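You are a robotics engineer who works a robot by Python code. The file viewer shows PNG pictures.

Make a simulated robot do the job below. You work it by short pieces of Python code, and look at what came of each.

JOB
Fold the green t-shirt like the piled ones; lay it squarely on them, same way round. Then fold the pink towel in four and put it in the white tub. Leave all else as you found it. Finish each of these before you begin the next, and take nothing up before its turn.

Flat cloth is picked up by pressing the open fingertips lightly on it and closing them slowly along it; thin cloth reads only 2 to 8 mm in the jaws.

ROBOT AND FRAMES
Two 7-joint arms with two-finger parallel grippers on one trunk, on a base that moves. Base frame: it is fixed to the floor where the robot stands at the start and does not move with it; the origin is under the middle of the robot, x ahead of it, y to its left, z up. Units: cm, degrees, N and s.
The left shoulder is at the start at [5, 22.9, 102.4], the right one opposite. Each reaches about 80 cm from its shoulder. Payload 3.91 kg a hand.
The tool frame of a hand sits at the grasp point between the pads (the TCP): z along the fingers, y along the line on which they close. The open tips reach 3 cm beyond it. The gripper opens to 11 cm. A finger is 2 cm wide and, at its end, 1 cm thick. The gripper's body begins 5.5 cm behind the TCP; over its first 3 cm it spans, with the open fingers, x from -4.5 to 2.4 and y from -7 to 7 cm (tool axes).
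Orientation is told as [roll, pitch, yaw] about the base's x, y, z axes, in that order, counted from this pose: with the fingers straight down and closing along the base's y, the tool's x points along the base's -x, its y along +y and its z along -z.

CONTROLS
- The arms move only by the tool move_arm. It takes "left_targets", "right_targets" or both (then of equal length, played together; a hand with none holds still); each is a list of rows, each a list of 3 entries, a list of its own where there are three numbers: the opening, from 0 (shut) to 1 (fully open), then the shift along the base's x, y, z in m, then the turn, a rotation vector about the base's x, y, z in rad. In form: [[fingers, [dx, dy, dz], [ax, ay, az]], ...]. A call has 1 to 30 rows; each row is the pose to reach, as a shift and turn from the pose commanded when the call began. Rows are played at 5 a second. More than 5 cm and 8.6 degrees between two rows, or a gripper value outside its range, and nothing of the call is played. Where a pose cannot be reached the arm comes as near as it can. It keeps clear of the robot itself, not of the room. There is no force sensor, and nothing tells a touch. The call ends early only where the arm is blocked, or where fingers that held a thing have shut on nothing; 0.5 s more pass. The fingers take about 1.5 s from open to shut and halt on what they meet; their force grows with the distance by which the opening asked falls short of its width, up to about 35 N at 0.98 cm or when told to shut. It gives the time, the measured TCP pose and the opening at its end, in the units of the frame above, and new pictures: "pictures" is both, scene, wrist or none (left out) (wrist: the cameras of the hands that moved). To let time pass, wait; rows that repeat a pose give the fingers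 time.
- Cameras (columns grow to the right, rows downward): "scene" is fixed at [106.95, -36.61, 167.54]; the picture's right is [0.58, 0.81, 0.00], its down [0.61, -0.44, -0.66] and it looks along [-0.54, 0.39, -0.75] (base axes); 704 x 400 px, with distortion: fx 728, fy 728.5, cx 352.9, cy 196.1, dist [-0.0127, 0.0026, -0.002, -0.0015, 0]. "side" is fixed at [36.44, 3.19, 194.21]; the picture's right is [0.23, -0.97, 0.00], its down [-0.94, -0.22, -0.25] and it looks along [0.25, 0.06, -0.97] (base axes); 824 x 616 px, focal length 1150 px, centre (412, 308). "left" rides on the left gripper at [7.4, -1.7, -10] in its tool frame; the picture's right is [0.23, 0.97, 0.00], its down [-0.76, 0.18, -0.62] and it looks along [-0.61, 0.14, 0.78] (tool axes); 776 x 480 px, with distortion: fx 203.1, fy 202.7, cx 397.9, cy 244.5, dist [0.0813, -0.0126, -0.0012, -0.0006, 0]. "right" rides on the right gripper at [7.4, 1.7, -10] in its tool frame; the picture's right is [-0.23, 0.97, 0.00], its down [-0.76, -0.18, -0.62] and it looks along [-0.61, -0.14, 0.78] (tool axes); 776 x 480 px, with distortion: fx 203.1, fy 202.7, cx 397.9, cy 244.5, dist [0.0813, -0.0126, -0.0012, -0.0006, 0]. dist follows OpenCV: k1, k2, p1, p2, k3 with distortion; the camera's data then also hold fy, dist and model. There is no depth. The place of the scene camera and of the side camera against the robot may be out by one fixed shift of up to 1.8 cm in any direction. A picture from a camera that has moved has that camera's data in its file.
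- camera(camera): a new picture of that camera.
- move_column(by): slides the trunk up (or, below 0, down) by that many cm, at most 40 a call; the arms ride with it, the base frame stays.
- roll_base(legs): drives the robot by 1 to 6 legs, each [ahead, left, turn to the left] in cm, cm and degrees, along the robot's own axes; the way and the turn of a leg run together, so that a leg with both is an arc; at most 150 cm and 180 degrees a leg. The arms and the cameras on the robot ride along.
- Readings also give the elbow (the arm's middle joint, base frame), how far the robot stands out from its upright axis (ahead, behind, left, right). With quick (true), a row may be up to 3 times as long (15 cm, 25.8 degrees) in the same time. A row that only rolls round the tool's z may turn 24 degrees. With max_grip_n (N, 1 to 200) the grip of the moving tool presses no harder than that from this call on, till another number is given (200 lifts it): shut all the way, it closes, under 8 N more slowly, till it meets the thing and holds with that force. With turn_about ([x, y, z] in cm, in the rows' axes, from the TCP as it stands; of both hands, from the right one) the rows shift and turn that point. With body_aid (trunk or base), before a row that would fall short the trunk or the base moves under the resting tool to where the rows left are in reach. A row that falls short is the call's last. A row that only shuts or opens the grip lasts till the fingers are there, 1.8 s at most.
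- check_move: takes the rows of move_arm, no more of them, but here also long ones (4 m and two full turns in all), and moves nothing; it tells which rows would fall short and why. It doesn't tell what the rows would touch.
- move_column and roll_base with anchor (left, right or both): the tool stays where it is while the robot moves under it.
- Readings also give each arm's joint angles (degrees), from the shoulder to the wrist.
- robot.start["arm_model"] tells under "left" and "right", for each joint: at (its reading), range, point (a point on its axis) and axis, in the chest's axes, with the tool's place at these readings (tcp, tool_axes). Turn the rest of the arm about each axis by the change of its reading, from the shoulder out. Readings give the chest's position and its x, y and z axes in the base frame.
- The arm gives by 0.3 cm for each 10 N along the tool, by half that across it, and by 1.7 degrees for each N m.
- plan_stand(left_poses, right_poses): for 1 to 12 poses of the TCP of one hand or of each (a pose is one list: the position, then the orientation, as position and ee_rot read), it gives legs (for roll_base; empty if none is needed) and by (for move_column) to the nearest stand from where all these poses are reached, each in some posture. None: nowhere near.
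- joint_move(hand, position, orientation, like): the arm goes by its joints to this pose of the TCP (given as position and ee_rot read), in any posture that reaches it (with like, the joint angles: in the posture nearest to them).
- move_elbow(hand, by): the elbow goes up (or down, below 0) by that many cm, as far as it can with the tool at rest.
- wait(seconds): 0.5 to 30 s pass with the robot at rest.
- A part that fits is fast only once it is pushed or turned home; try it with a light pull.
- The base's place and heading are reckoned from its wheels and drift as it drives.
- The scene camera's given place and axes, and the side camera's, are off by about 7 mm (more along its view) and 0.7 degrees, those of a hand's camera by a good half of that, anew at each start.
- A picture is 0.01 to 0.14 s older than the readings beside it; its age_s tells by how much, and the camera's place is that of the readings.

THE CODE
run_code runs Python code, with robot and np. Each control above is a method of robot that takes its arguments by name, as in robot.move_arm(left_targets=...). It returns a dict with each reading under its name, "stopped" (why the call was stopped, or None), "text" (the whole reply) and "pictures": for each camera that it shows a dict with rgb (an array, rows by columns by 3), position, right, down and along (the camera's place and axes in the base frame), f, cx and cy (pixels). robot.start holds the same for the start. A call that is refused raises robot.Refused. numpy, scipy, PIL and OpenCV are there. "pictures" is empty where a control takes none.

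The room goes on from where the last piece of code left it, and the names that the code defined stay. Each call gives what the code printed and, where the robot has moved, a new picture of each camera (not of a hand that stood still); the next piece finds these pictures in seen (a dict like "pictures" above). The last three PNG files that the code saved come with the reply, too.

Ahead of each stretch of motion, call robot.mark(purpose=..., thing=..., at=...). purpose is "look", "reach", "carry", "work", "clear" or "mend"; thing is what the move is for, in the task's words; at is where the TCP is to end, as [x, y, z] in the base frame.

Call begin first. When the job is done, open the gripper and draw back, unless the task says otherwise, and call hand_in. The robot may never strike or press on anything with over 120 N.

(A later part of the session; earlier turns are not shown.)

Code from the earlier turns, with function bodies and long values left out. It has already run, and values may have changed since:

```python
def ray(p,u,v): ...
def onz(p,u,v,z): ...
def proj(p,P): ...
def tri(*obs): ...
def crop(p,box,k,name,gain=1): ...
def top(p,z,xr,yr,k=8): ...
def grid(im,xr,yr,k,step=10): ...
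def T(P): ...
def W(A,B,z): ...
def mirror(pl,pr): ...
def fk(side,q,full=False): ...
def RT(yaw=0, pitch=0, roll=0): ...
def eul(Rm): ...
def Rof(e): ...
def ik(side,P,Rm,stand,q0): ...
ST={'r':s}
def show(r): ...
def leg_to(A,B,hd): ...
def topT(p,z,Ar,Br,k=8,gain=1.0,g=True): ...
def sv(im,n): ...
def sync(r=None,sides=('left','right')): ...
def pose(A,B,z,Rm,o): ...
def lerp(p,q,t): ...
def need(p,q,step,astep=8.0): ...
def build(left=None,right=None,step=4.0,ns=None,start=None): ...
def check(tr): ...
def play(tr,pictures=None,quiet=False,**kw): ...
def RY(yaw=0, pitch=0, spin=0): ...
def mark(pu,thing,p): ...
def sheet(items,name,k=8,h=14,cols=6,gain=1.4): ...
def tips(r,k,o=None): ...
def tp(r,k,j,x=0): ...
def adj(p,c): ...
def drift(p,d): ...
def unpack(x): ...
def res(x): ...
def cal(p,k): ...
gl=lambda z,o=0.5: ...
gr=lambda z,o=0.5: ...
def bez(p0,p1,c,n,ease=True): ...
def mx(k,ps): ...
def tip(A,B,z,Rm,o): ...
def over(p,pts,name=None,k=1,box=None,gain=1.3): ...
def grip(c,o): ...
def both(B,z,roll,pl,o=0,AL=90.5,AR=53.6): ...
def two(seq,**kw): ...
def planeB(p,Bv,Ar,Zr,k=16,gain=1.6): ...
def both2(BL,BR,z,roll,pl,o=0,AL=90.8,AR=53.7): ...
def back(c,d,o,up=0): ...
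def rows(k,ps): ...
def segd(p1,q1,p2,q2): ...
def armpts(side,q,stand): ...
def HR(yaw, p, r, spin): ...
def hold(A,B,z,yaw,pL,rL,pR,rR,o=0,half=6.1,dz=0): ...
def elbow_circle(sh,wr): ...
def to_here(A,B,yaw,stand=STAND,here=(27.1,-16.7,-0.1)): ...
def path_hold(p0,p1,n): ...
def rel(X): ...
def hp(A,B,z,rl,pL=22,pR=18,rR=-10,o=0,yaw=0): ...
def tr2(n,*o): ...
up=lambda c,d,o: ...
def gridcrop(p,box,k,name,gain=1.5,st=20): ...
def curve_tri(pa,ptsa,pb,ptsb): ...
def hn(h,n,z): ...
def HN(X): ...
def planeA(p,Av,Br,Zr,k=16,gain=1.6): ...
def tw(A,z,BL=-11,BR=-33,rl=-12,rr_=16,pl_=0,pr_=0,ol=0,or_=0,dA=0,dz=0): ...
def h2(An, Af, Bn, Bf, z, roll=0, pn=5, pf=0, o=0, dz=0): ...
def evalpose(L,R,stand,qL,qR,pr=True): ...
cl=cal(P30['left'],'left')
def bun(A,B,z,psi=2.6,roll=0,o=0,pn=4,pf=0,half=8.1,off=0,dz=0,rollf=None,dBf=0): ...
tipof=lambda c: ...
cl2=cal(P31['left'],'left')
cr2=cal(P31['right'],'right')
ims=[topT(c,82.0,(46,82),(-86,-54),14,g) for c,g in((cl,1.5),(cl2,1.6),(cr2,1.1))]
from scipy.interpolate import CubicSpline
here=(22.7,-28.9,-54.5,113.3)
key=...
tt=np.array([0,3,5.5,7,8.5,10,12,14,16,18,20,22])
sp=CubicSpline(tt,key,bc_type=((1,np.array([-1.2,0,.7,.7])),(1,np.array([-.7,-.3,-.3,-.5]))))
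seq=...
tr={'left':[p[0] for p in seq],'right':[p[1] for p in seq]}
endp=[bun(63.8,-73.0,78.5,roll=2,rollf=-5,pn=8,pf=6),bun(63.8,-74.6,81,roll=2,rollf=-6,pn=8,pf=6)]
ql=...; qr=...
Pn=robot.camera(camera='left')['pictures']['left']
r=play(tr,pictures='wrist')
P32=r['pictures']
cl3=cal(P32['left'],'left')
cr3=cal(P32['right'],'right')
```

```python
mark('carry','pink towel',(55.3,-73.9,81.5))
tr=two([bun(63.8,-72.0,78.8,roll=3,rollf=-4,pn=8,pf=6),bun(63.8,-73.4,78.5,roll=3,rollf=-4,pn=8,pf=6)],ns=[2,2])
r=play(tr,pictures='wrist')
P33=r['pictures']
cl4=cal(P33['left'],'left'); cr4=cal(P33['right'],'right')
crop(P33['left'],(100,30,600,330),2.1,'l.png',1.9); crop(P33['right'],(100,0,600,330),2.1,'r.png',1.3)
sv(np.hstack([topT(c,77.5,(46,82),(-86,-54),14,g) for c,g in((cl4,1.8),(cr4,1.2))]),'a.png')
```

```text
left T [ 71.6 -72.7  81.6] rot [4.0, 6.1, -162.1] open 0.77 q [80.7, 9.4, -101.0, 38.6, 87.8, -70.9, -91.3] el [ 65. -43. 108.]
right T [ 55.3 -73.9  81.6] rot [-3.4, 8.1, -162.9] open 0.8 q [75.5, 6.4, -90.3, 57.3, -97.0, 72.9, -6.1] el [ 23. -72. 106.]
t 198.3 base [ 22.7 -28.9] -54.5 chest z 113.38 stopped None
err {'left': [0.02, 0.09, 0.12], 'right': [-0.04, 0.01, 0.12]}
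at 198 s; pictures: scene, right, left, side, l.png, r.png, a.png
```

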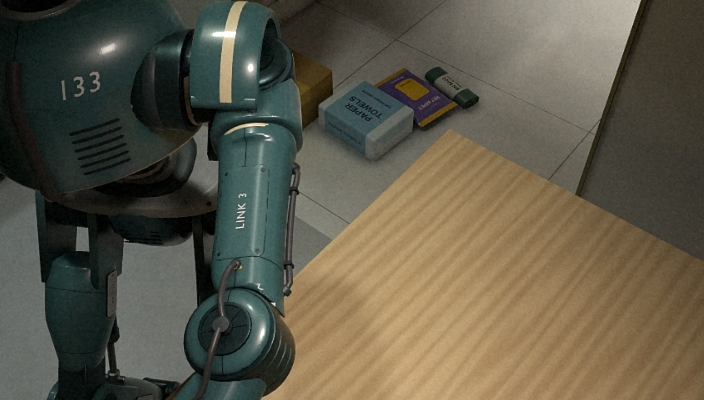

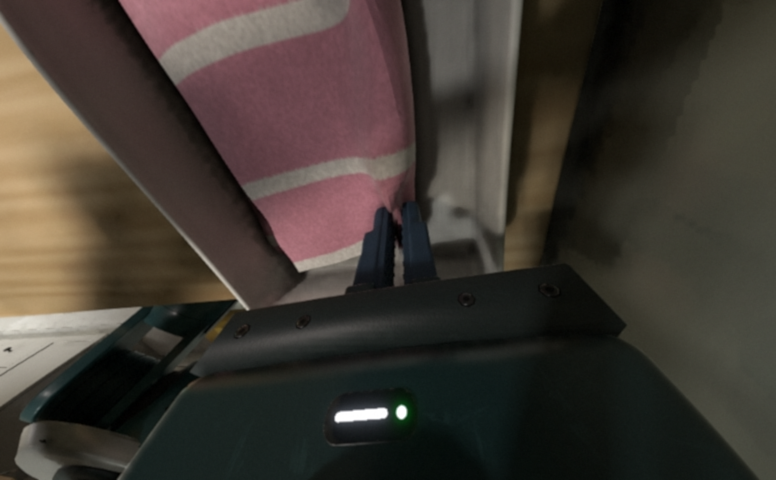

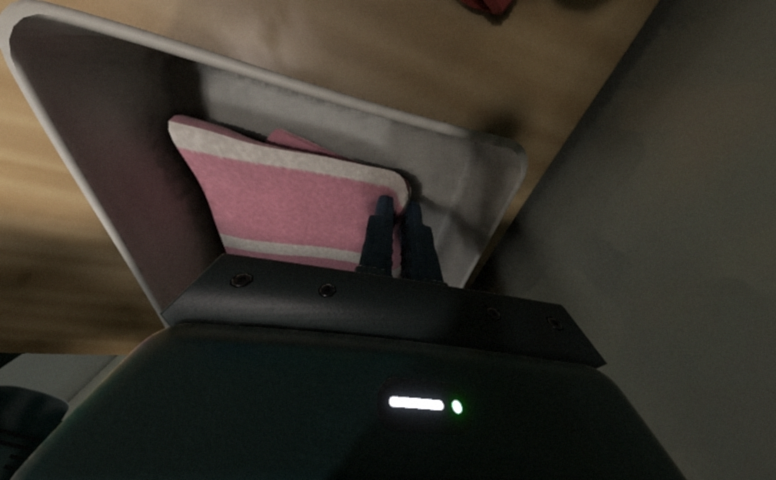

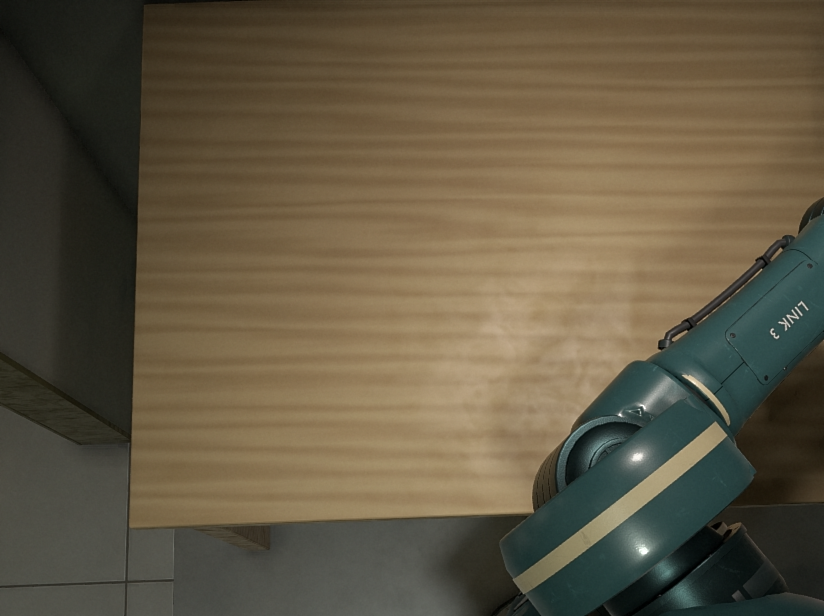

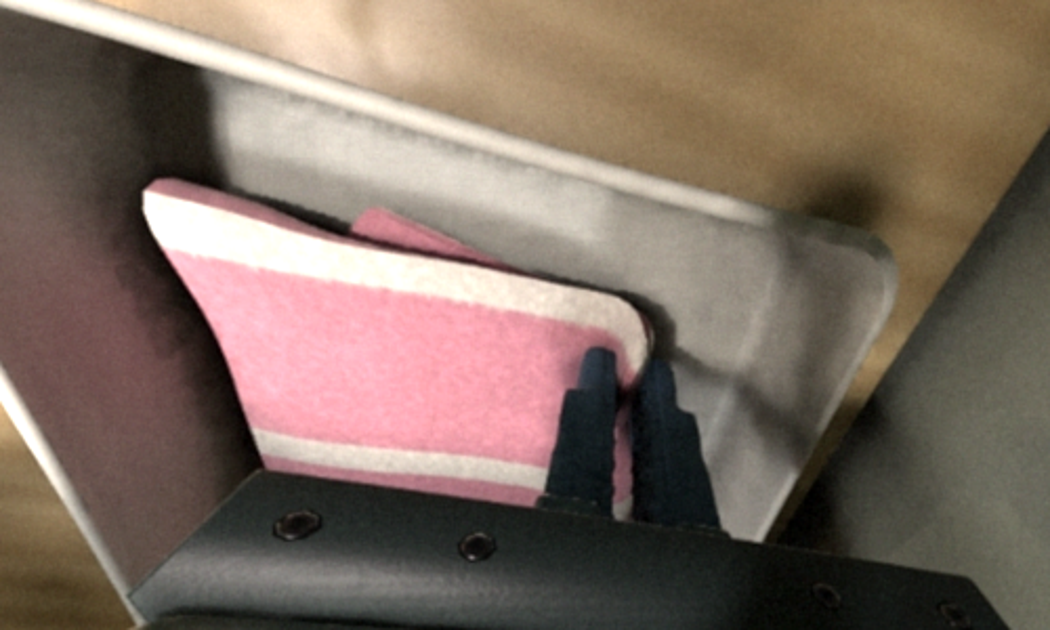

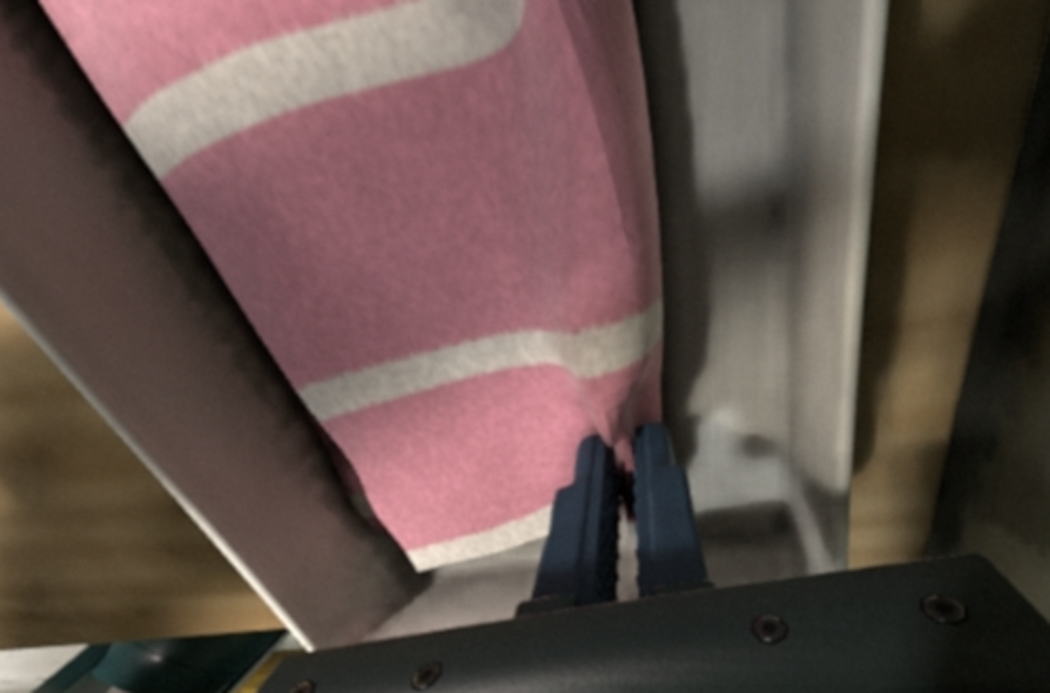

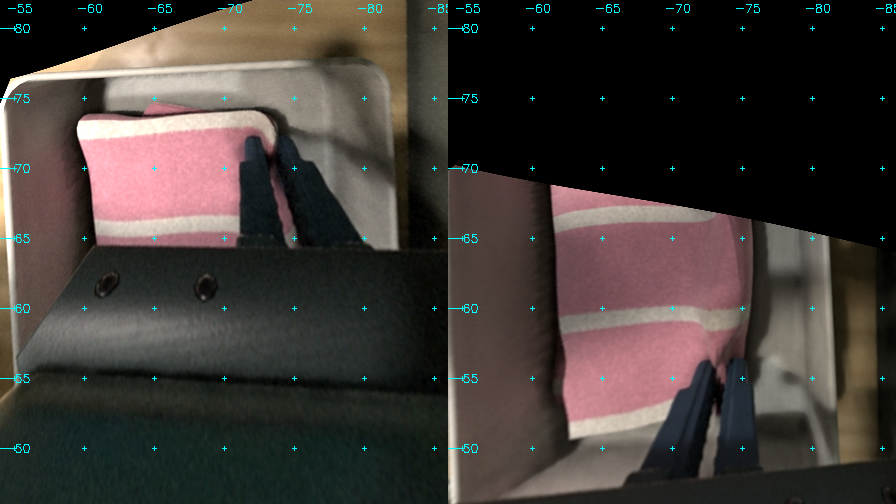

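```python
key=np.array([(-73.4,78.5,3,-4),(-74.3,81.2,-7,-11),(-75.4,84.5,-20,-22),(-76.2,87.4,-33,-33),(-76.5,89.0,-42,-42)])
sp=CubicSpline([0,2,4,6,8],key,bc_type='natural')
seq=[bun(63.8,*sp(j)[:2],roll=sp(j)[2],rollf=sp(j)[3],pn=8-3*j/8,pf=6-4*j/8) for j in range(1,9)]
tr={'left':[p[0] for p in seq],'right':[p[1] for p in seq]}
print(mx('left',tr['left']),mx('right',tr['right']))
fut=[bun(63.8,-72,86,roll=-40,pn=5,pf=2),bun(63.8,-68,82.5,roll=-33,pn=5,pf=2),bun(63.8,-65.5,78.8,roll=-24,pn=5,pf=2)]
rc=robot.check_move(left_targets=rows('left',tr['left']+[p[0] for p in fut]),right_targets=rows('right',tr['right']+[p[1] for p in fut])); print(rc['text'])
if 'every row is in reach' in rc['text']:
    mark('mend','pink towel',(55.4,-74.9,91.2))
    r=play(tr,pictures='wrist')
    P34=r['pictures']
    cl5=cal(P34['left'],'left'); cr5=cal(P34['right'],'right')
    crop(P34['left'],(150,0,600,330),2.1,'l.png',1.9); crop(P34['right'],(100,0,600,330),2.1,'r.png',1.3)
    sv(np.hstack([topT(c,77.5,(46,82),(-86,-54),14,g) for c,g in((cl5,1.8),(cr5,1.2))]),'a.png')
```

```text
(np.float64(1.61), np.float64(5.9)) (np.float64(1.6), np.float64(6.9))
every row is in reach
left T [ 71.7 -74.1  91.2] rot [42.0, 1.4, -161.2] open 0.73 q [84.3, 35.2, -96.1, 78.7, 72.6, -39.6, -70.2] el [ 73. -32. 111.]
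right T [ 55.4 -74.9  91.2] rot [42.1, 3.9, -159.1] open 0.73 q [91.1, 2.3, -106.6, 79.9, -127.2, 86.0, 25.3] el [ 26. -71. 113.]
t 200.4 base [ 22.7 -28.9] -54.5 chest z 113.46 stopped None
err {'left': [-0.04, 0.03, -0.06], 'right': [0.0, -0.02, 0.02]}
at 201 s; pictures: scene, right, left, side, l.png, r.png, a.png
```

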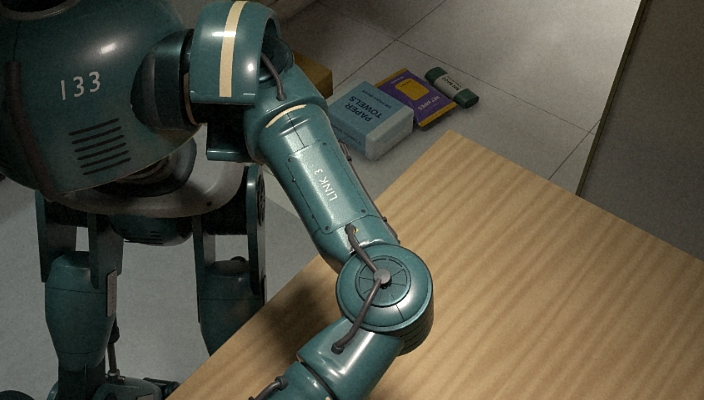

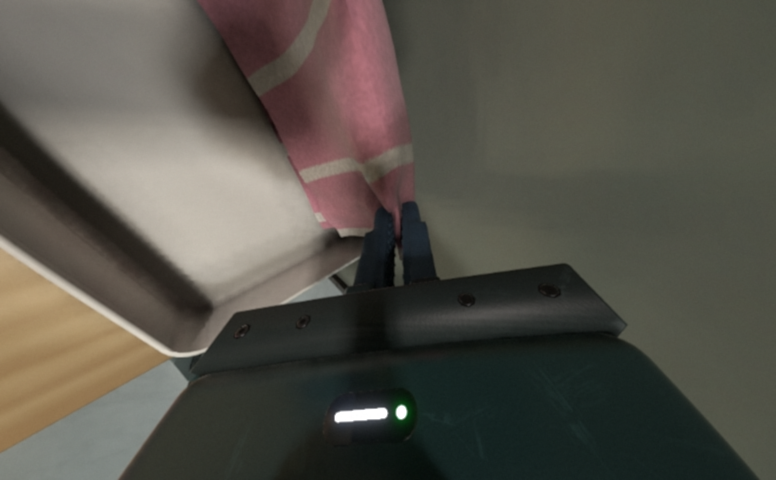

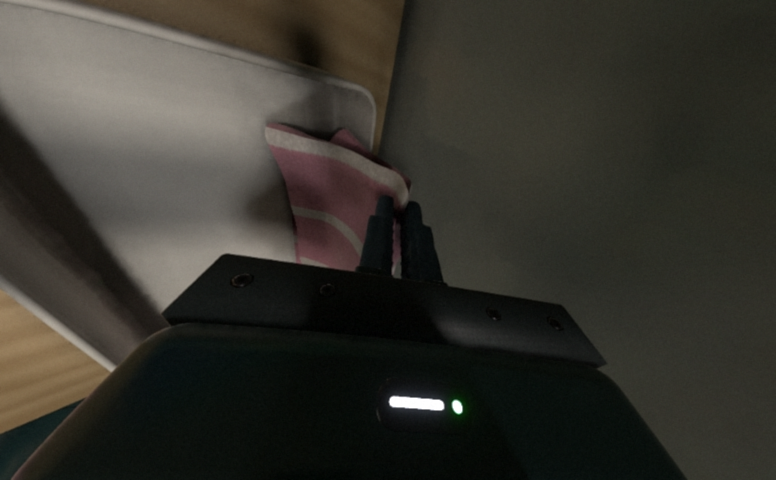

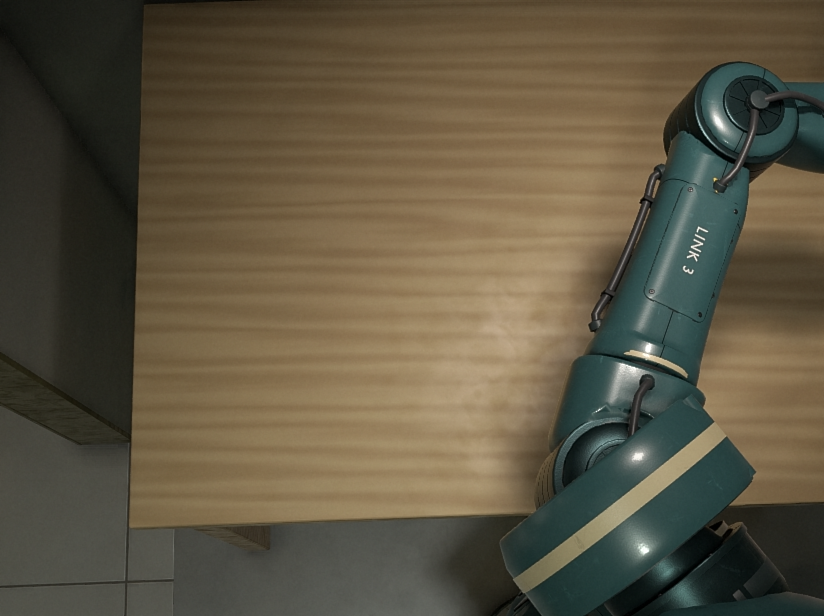

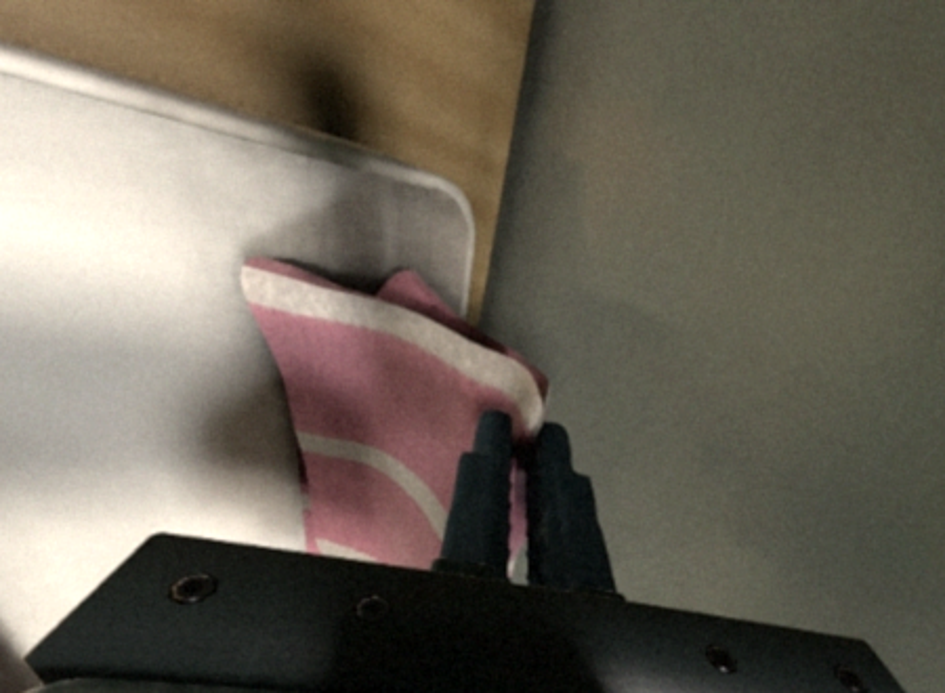

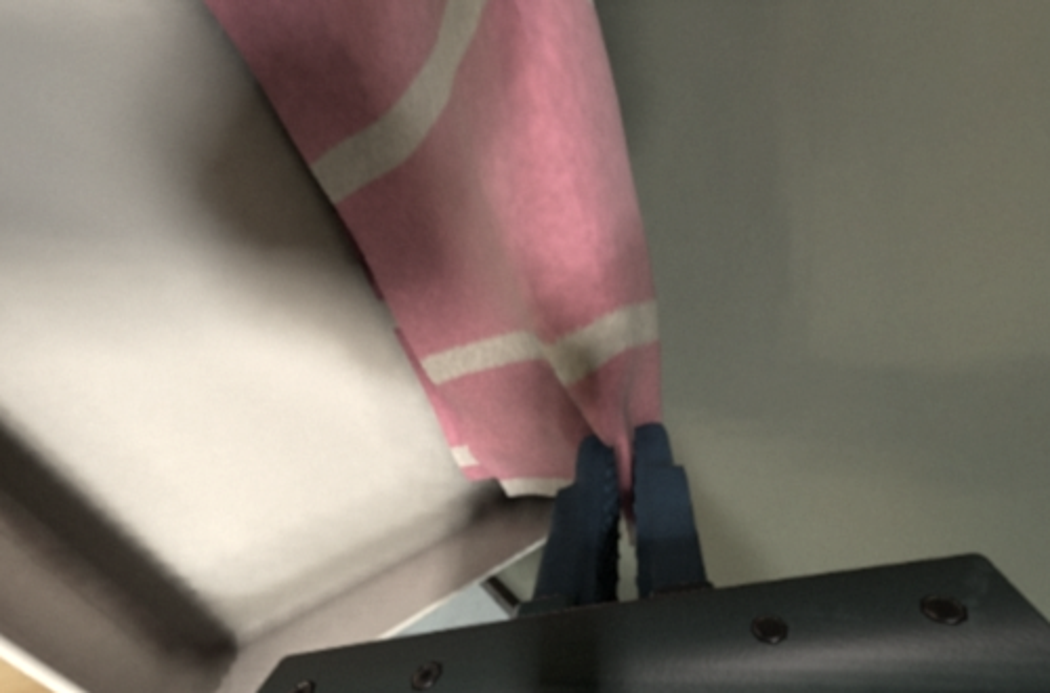

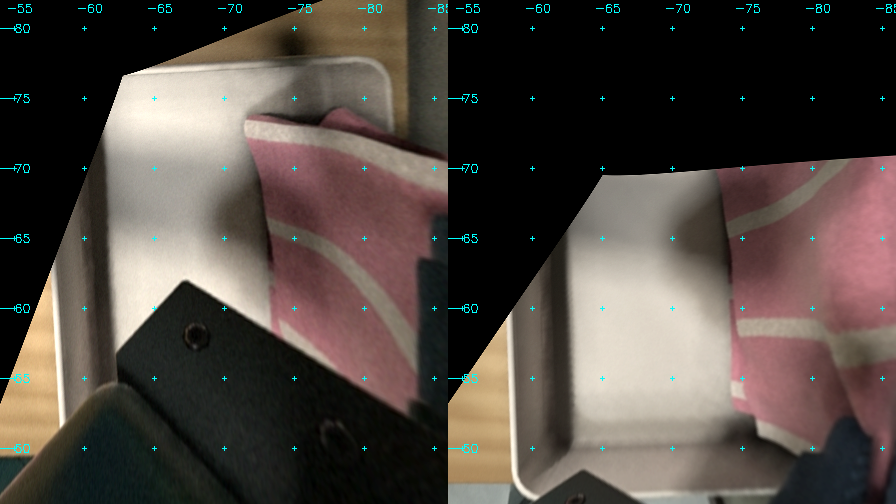

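```python
mark('mend','pink towel',(55.4,-74.2,94))
tr=two([bun(63.6,-76.6,91.8,psi=-2.5,roll=-45,pn=7,pf=4,dz=1.4,off=1)],ns=[3])
r=play(tr,pictures='wrist')
P35=r['pictures']
cl6=cal(P35['left'],'left'); cr6=cal(P35['right'],'right')
crop(P35['left'],(150,0,600,330),2.1,'l.png',1.9); crop(P35['right'],(100,0,600,330),2.1,'r.png',1.3)
sv(np.hstack([topT(c,82,(46,82),(-88,-56),14,g) for c,g in((cl6,1.8),(cr6,1.2))]),'a.png')
```

```text
left T [ 71.5 -74.8  95.3] rot [45.0, 2.7, -163.6] open 0.73 q [88.2, 36.0, -95.7, 80.1, 75.3, -39.7, -73.4] el [ 73. -32. 112.]
right T [ 55.2 -74.1  93.9] rot [45.0, 5.0, -161.7] open 0.73 q [93.5, 1.3, -105.6, 81.7, -127.1, 90.7, 28.9] el [ 26. -71. 115.]
t 202.0 base [ 22.7 -28.9] -54.5 chest z 113.41 stopped None
err {'left': [-0.02, 0.01, 0.01], 'right': [0.01, -0.0, -0.01]}
at 202 s; pictures: scene, right, left, side, l.png, r.png, a.png
```

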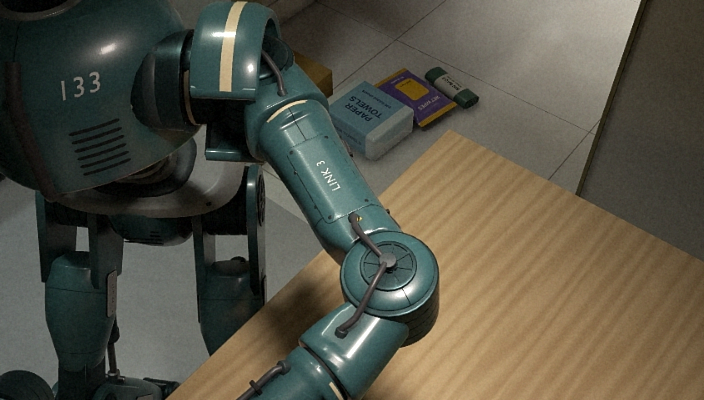

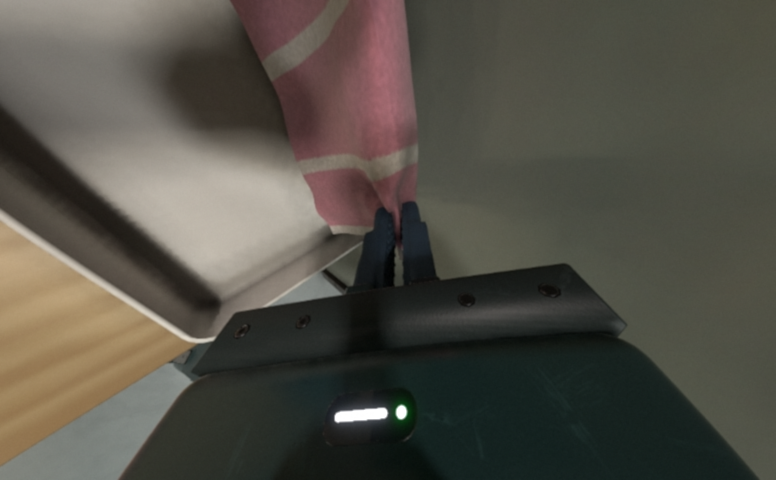

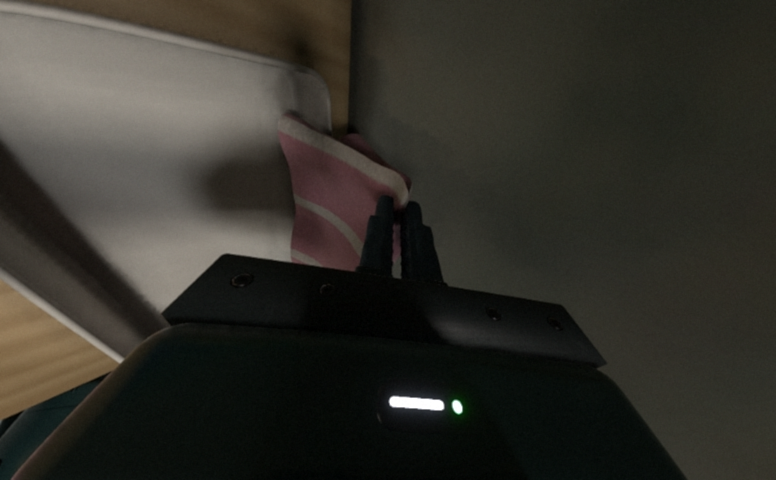

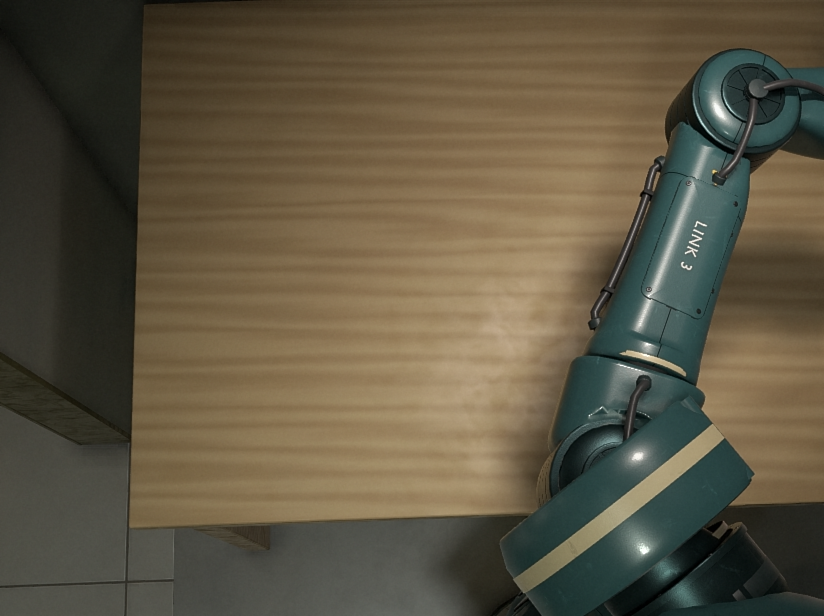

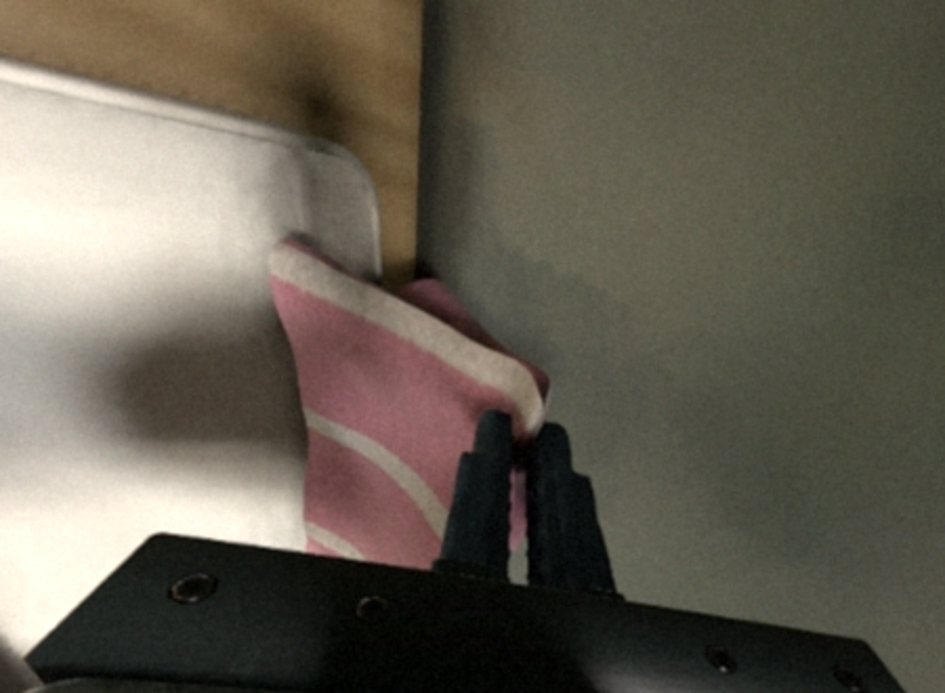

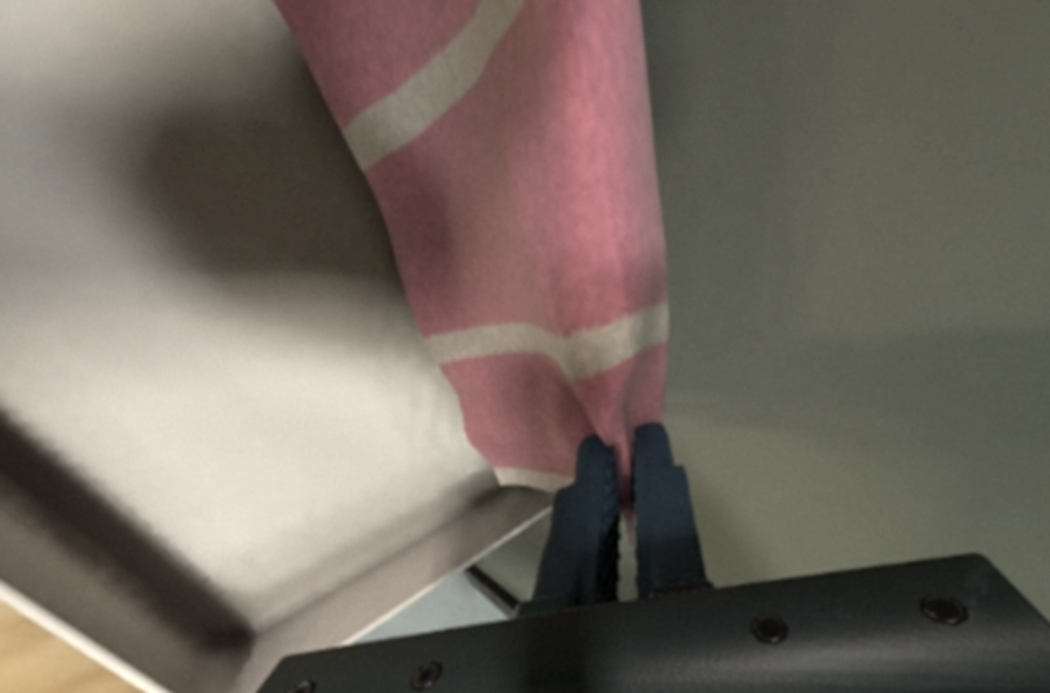

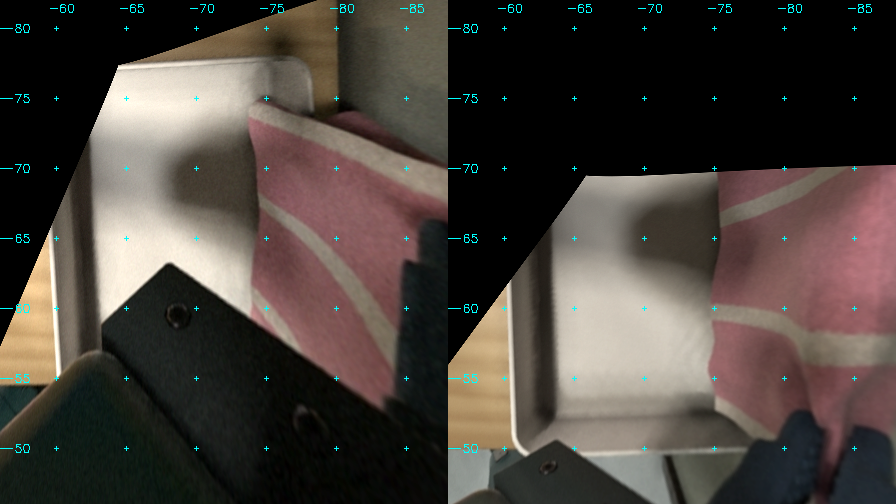

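```python
def along(c,uv,tp,zs):
    for z in zs:
        P=T(onz(c,*uv,z)); d=P-tp
        print('  z',z,P.round(1),'dA %.1f'%d[0],'len %.1f'%np.hypot(d[1],d[2]))
print('flat'); along(cl4,(176,117),np.array([71.9,-73.0,78.6]),(78,78.5,79,79.5))
print('z89'); along(cl5,(272,124),np.array([71.9,-76.1,89]),(76.6,77.2,77.8,78.4))
print('now'); along(cl6,(288,114),np.array([71.7,-76.95,93.2]),(80.5,81,81.5,82,82.5))
print('now right corner'); along(cl6,(352,134),np.array([71.7,-76.95,93.2]),(82,83,84))
print('stripe end, triangulated'); tr2('s2',(cl6,296,199),(cr6,270,72))
tr2('s2 at z89',(cl5,293,211),(cr5,254,87))
gridcrop(P35['left'],(250,90,430,270),5,'a.png',2.0); gridcrop(P35['right'],(220,20,430,250),4,'b.png',1.3)
```

```text
flat
  z 78 [ 73.8 -60.3  78. ] dA 1.9 len 12.7
  z 78.5 [ 73.9 -60.7  78.5] dA 2.0 len 12.3
  z 79 [ 74.1 -61.   79. ] dA 2.2 len 12.0
  z 79.5 [ 74.2 -61.3  79.5] dA 2.3 len 11.7
z89
  z 76.6 [ 73.5 -72.3  76.6] dA 1.6 len 13.0
  z 77.2 [ 73.6 -72.1  77.2] dA 1.7 len 12.5
  z 77.8 [ 73.8 -71.9  77.8] dA 1.9 len 12.0
  z 78.4 [ 73.9 -71.7  78.4] dA 2.0 len 11.5
now
  z 80.5 [ 74.6 -75.3  80.5] dA 2.9 len 12.8
  z 81 [ 74.7 -75.   81. ] dA 3.0 len 12.3
  z 81.5 [ 74.8 -74.8  81.5] dA 3.1 len 11.9
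  z 82 [ 74.9 -74.6  82. ] dA 3.2 len 11.4
  z 82.5 [ 75.  -74.4  82.5] dA 3.3 len 11.0
now right corner
  z 82 [ 73.9 -80.8  82. ] dA 2.2 len 11.8
  z 83 [ 74.1 -80.   83. ] dA 2.4 len 10.7
  z 84 [ 74.4 -79.3  84. ] dA 2.7 len 9.5
stripe end, triangulated
s2 [ 66.6 -75.8  80.2] [0.42, 0.42]
s2 at z89 [ 65.6 -73.7  77.2] [0.37, 0.37]
at 202 s; pictures: a.png, b.png
```

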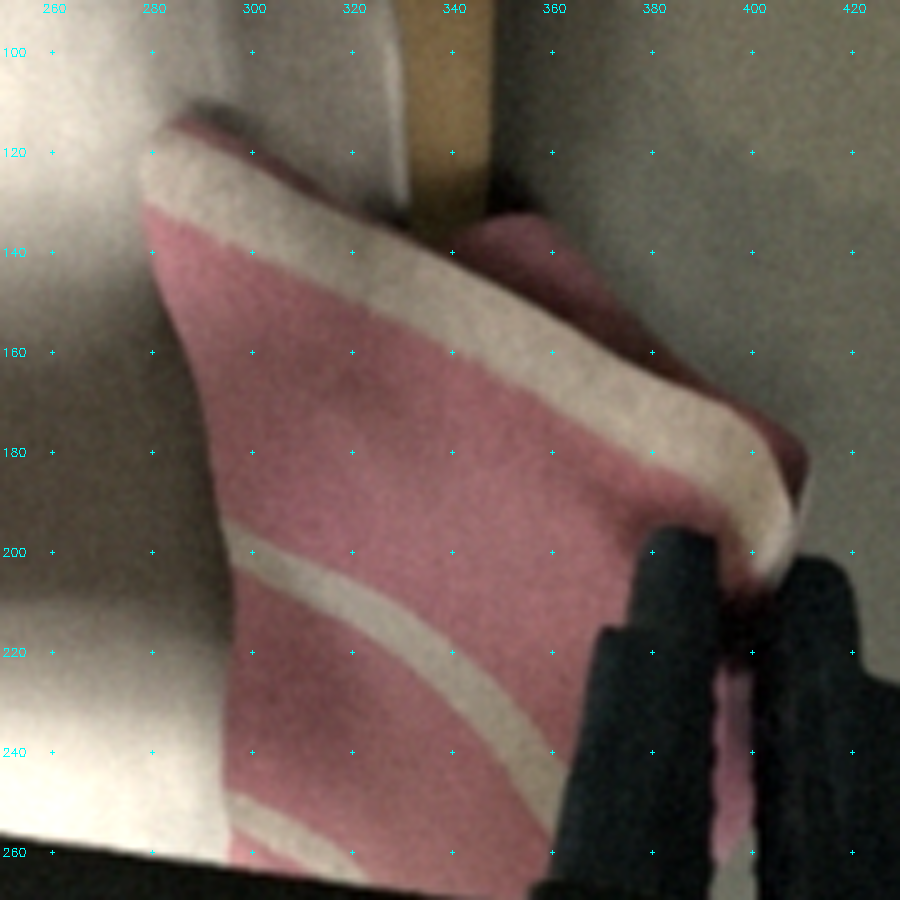

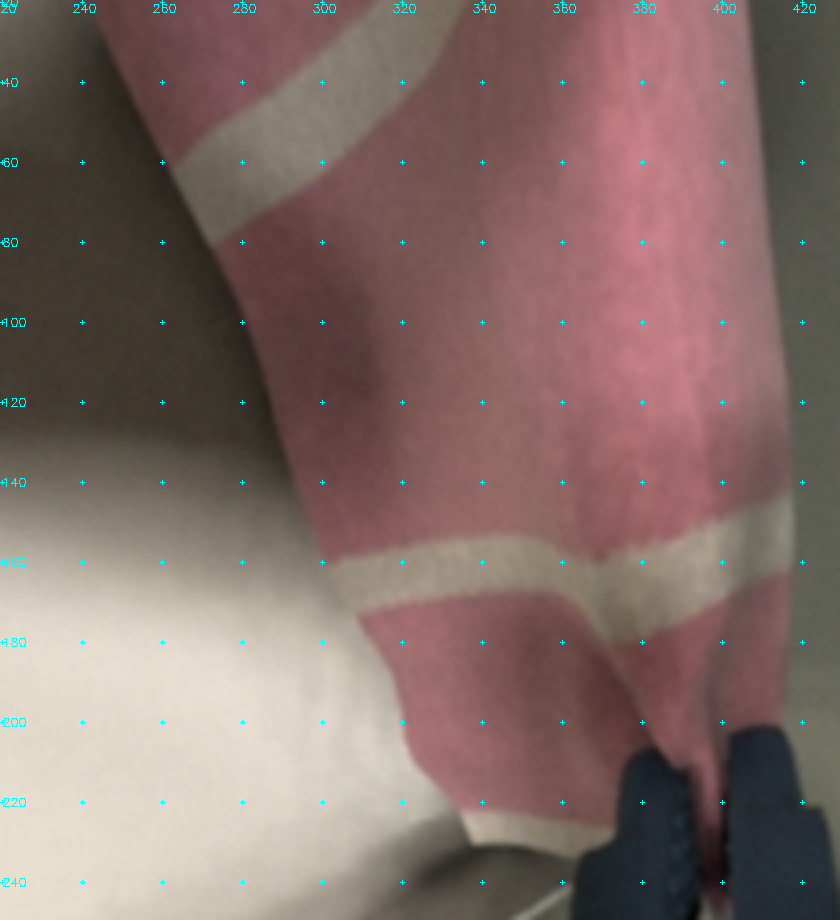

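```python
mark('carry','pink towel',(55.3,-69.6,88.4))
K=[(63.6,-77.1,90.3,-2.5,-45,0.6,1),(63.6,-77.0,89.2,-2.5,-45,0.2,1),(63.7,-76.0,88.6,-2,-45,0.2,1),(63.7,-74.6,88.1,-1,-44,0.4,.5),(63.8,-73.0,87.4,0,-43,0.7,0),(63.8,-71.2,86.3,1,-42,0.9,0)]
seq=[bun(a,b,z,psi=ps,roll=ro,dz=dz,off=of,pn=6,pf=3) for a,b,z,ps,ro,dz,of in K]
tr=two(seq,ns=[2,1,1,1,1,1])
r=play(tr,pictures='wrist')
P36=r['pictures']
cl7=cal(P36['left'],'left'); cr7=cal(P36['right'],'right')
crop(P36['left'],(200,30,560,300),2.8,'l.png',1.9); crop(P36['right'],(150,0,550,300),2.4,'r.png',1.3)
sv(np.hstack([topT(c,77,(46,82),(-88,-56),14,g) for c,g in((cl7,1.8),(cr7,1.2))]),'a.png')
```

```text
left T [ 71.7 -69.   89.4] rot [42.0, 2.3, -162.2] open 0.73 q [82.7, 44.2, -97.4, 90.1, 66.2, -38.2, -66.1] el [ 74. -27. 110.]
right T [ 55.3 -69.3  88.4] rot [42.1, 4.5, -160.2] open 0.73 q [87.9, -2.6, -107.7, 82.6, -128.8, 90.3, 34.0] el [ 28. -70. 112.]
t 205.1 base [ 22.7 -28.9] -54.5 chest z 113.41 stopped None
err {'left': [0.01, 0.04, -0.08], 'right': [-0.01, 0.01, -0.07]}
at 205 s; pictures: scene, right, left, side, l.png, r.png, a.png
```

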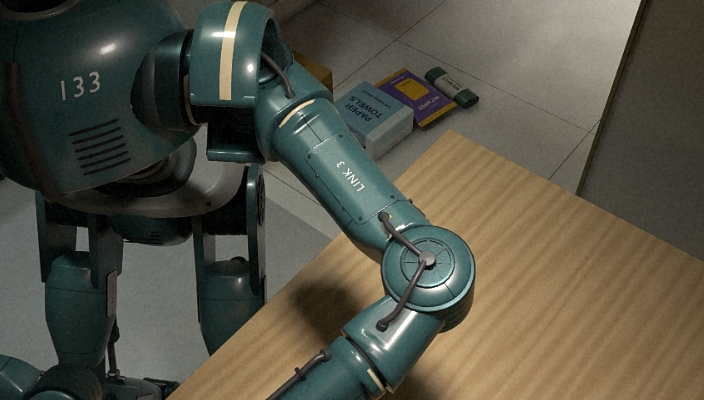

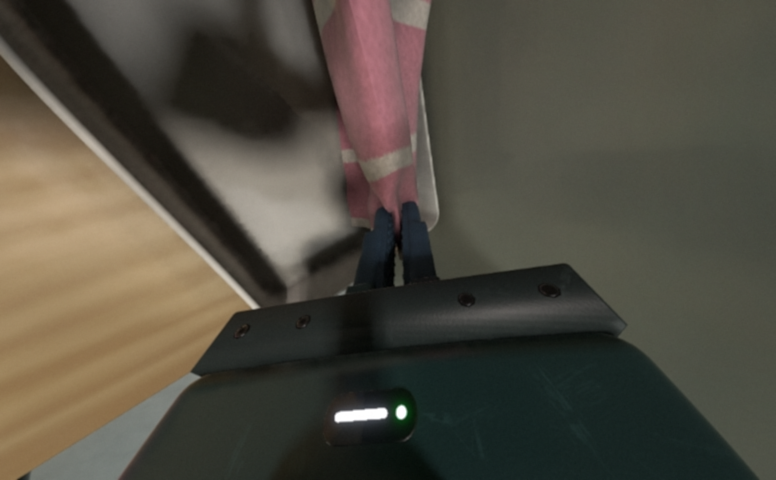

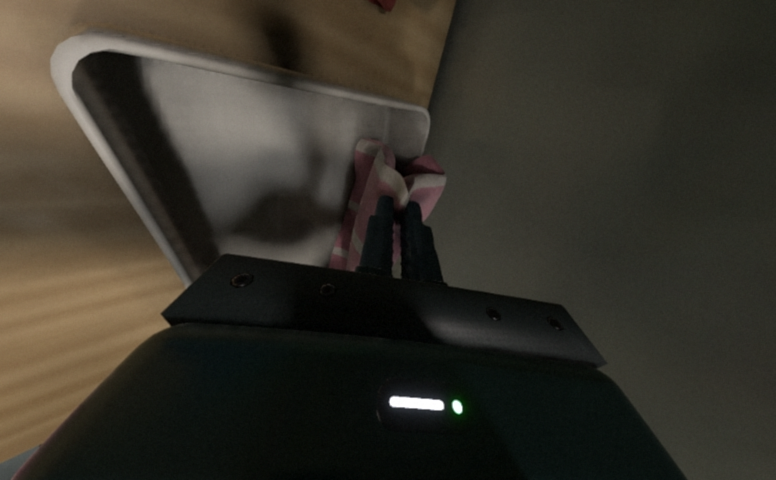

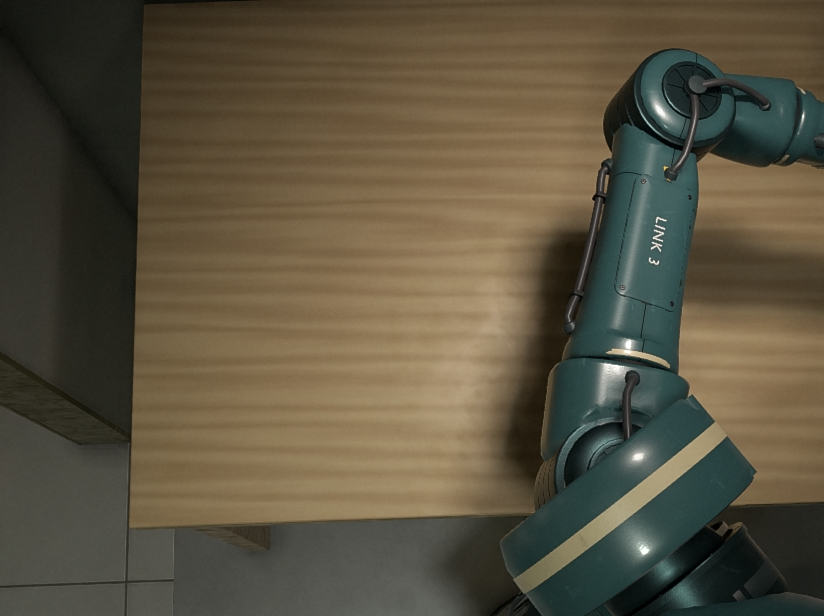

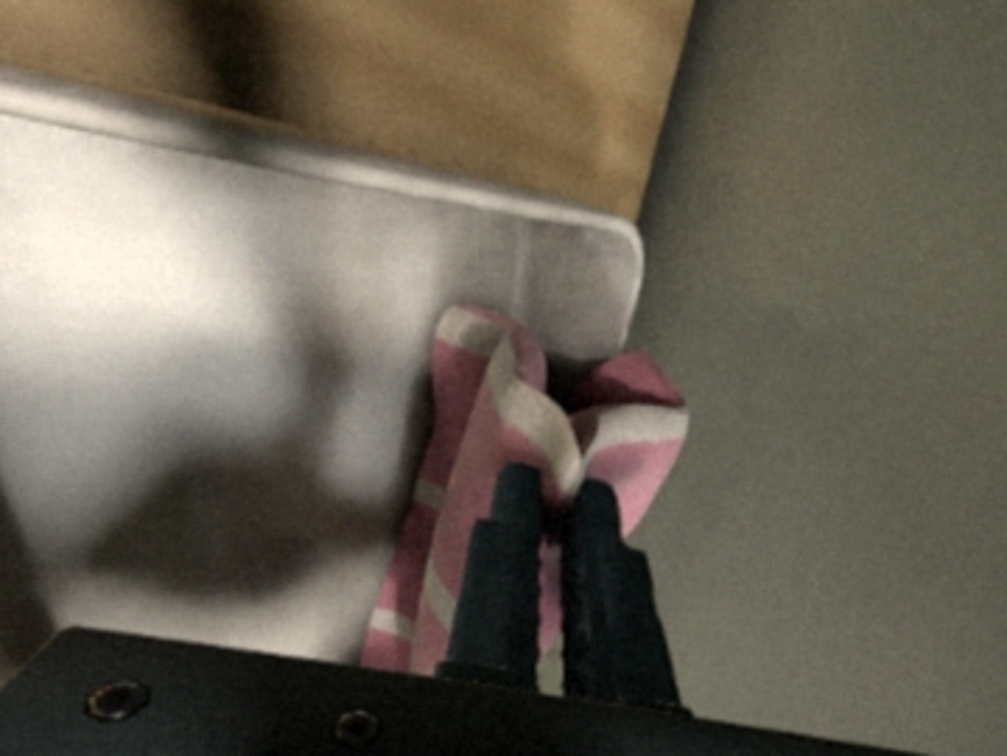

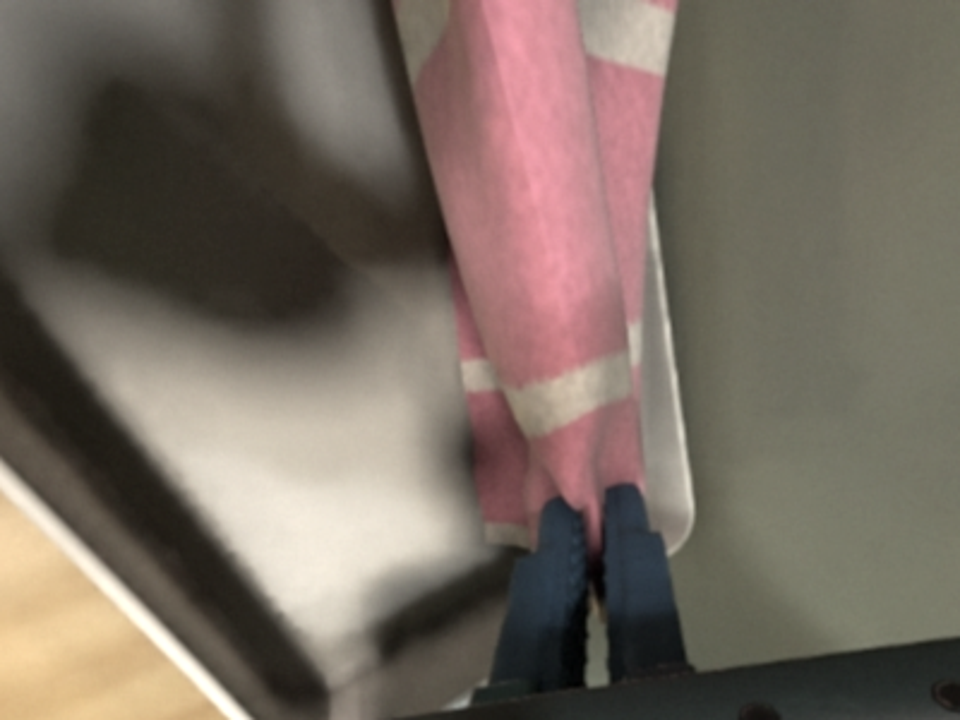

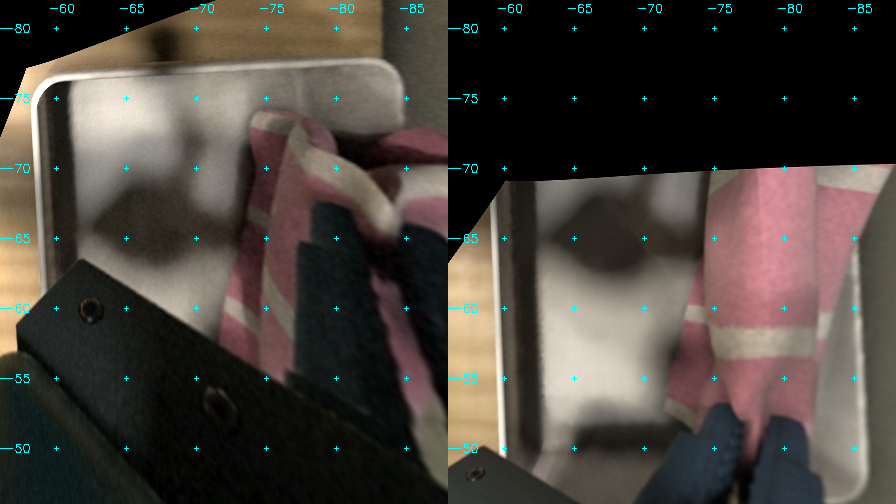

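```python
mark('carry','pink towel',(55.3,-61.5,89.5))
K=[(-70.2,87.5,1,-35,0.5),(-68.8,88.3,1.5,-28,0.1),(-67.0,88.4,2,-22,0),(-65.0,88.0,2.6,-18,0),(-63.0,87.1,2.6,-18,0),(-61.6,86.0,2.6,-21,0)]
seq=[bun(63.8,b,z,psi=ps,roll=ro,dz=dz,pn=6,pf=3) for b,z,ps,ro,dz in K]
tr=two(seq,ns=[1,1,1,1,1,1])
r=play(tr,pictures='wrist')
P37=r['pictures']
cl8=cal(P37['left'],'left'); cr8=cal(P37['right'],'right')
crop(P37['left'],(230,30,590,300),2.8,'l.png',1.9); crop(P37['right'],(200,0,600,300),2.4,'r.png',1.3)
sv(np.hstack([topT(c,77,(46,82),(-88,-56),14,g) for c,g in((cl8,1.8),(cr8,1.2))]),'a.png')
```

```text
left T [ 71.7 -60.2  88.8] rot [21.2, 2.7, -161.7] open 0.73 q [89.2, 50.0, -101.7, 98.1, 78.0, -58.5, -70.4] el [ 75. -24. 113.]
right T [ 55.3 -60.9  88.7] rot [21.0, 5.7, -160.4] open 0.73 q [85.1, -2.4, -97.7, 86.5, -115.3, 88.6, 33.1] el [ 28. -70. 111.]
t 206.9 base [ 22.7 -28.9] -54.5 chest z 113.53 stopped None
err {'left': [0.01, -0.02, -0.04], 'right': [-0.03, 0.04, -0.05]}
at 207 s; pictures: scene, right, left, side, l.png, r.png, a.png
```

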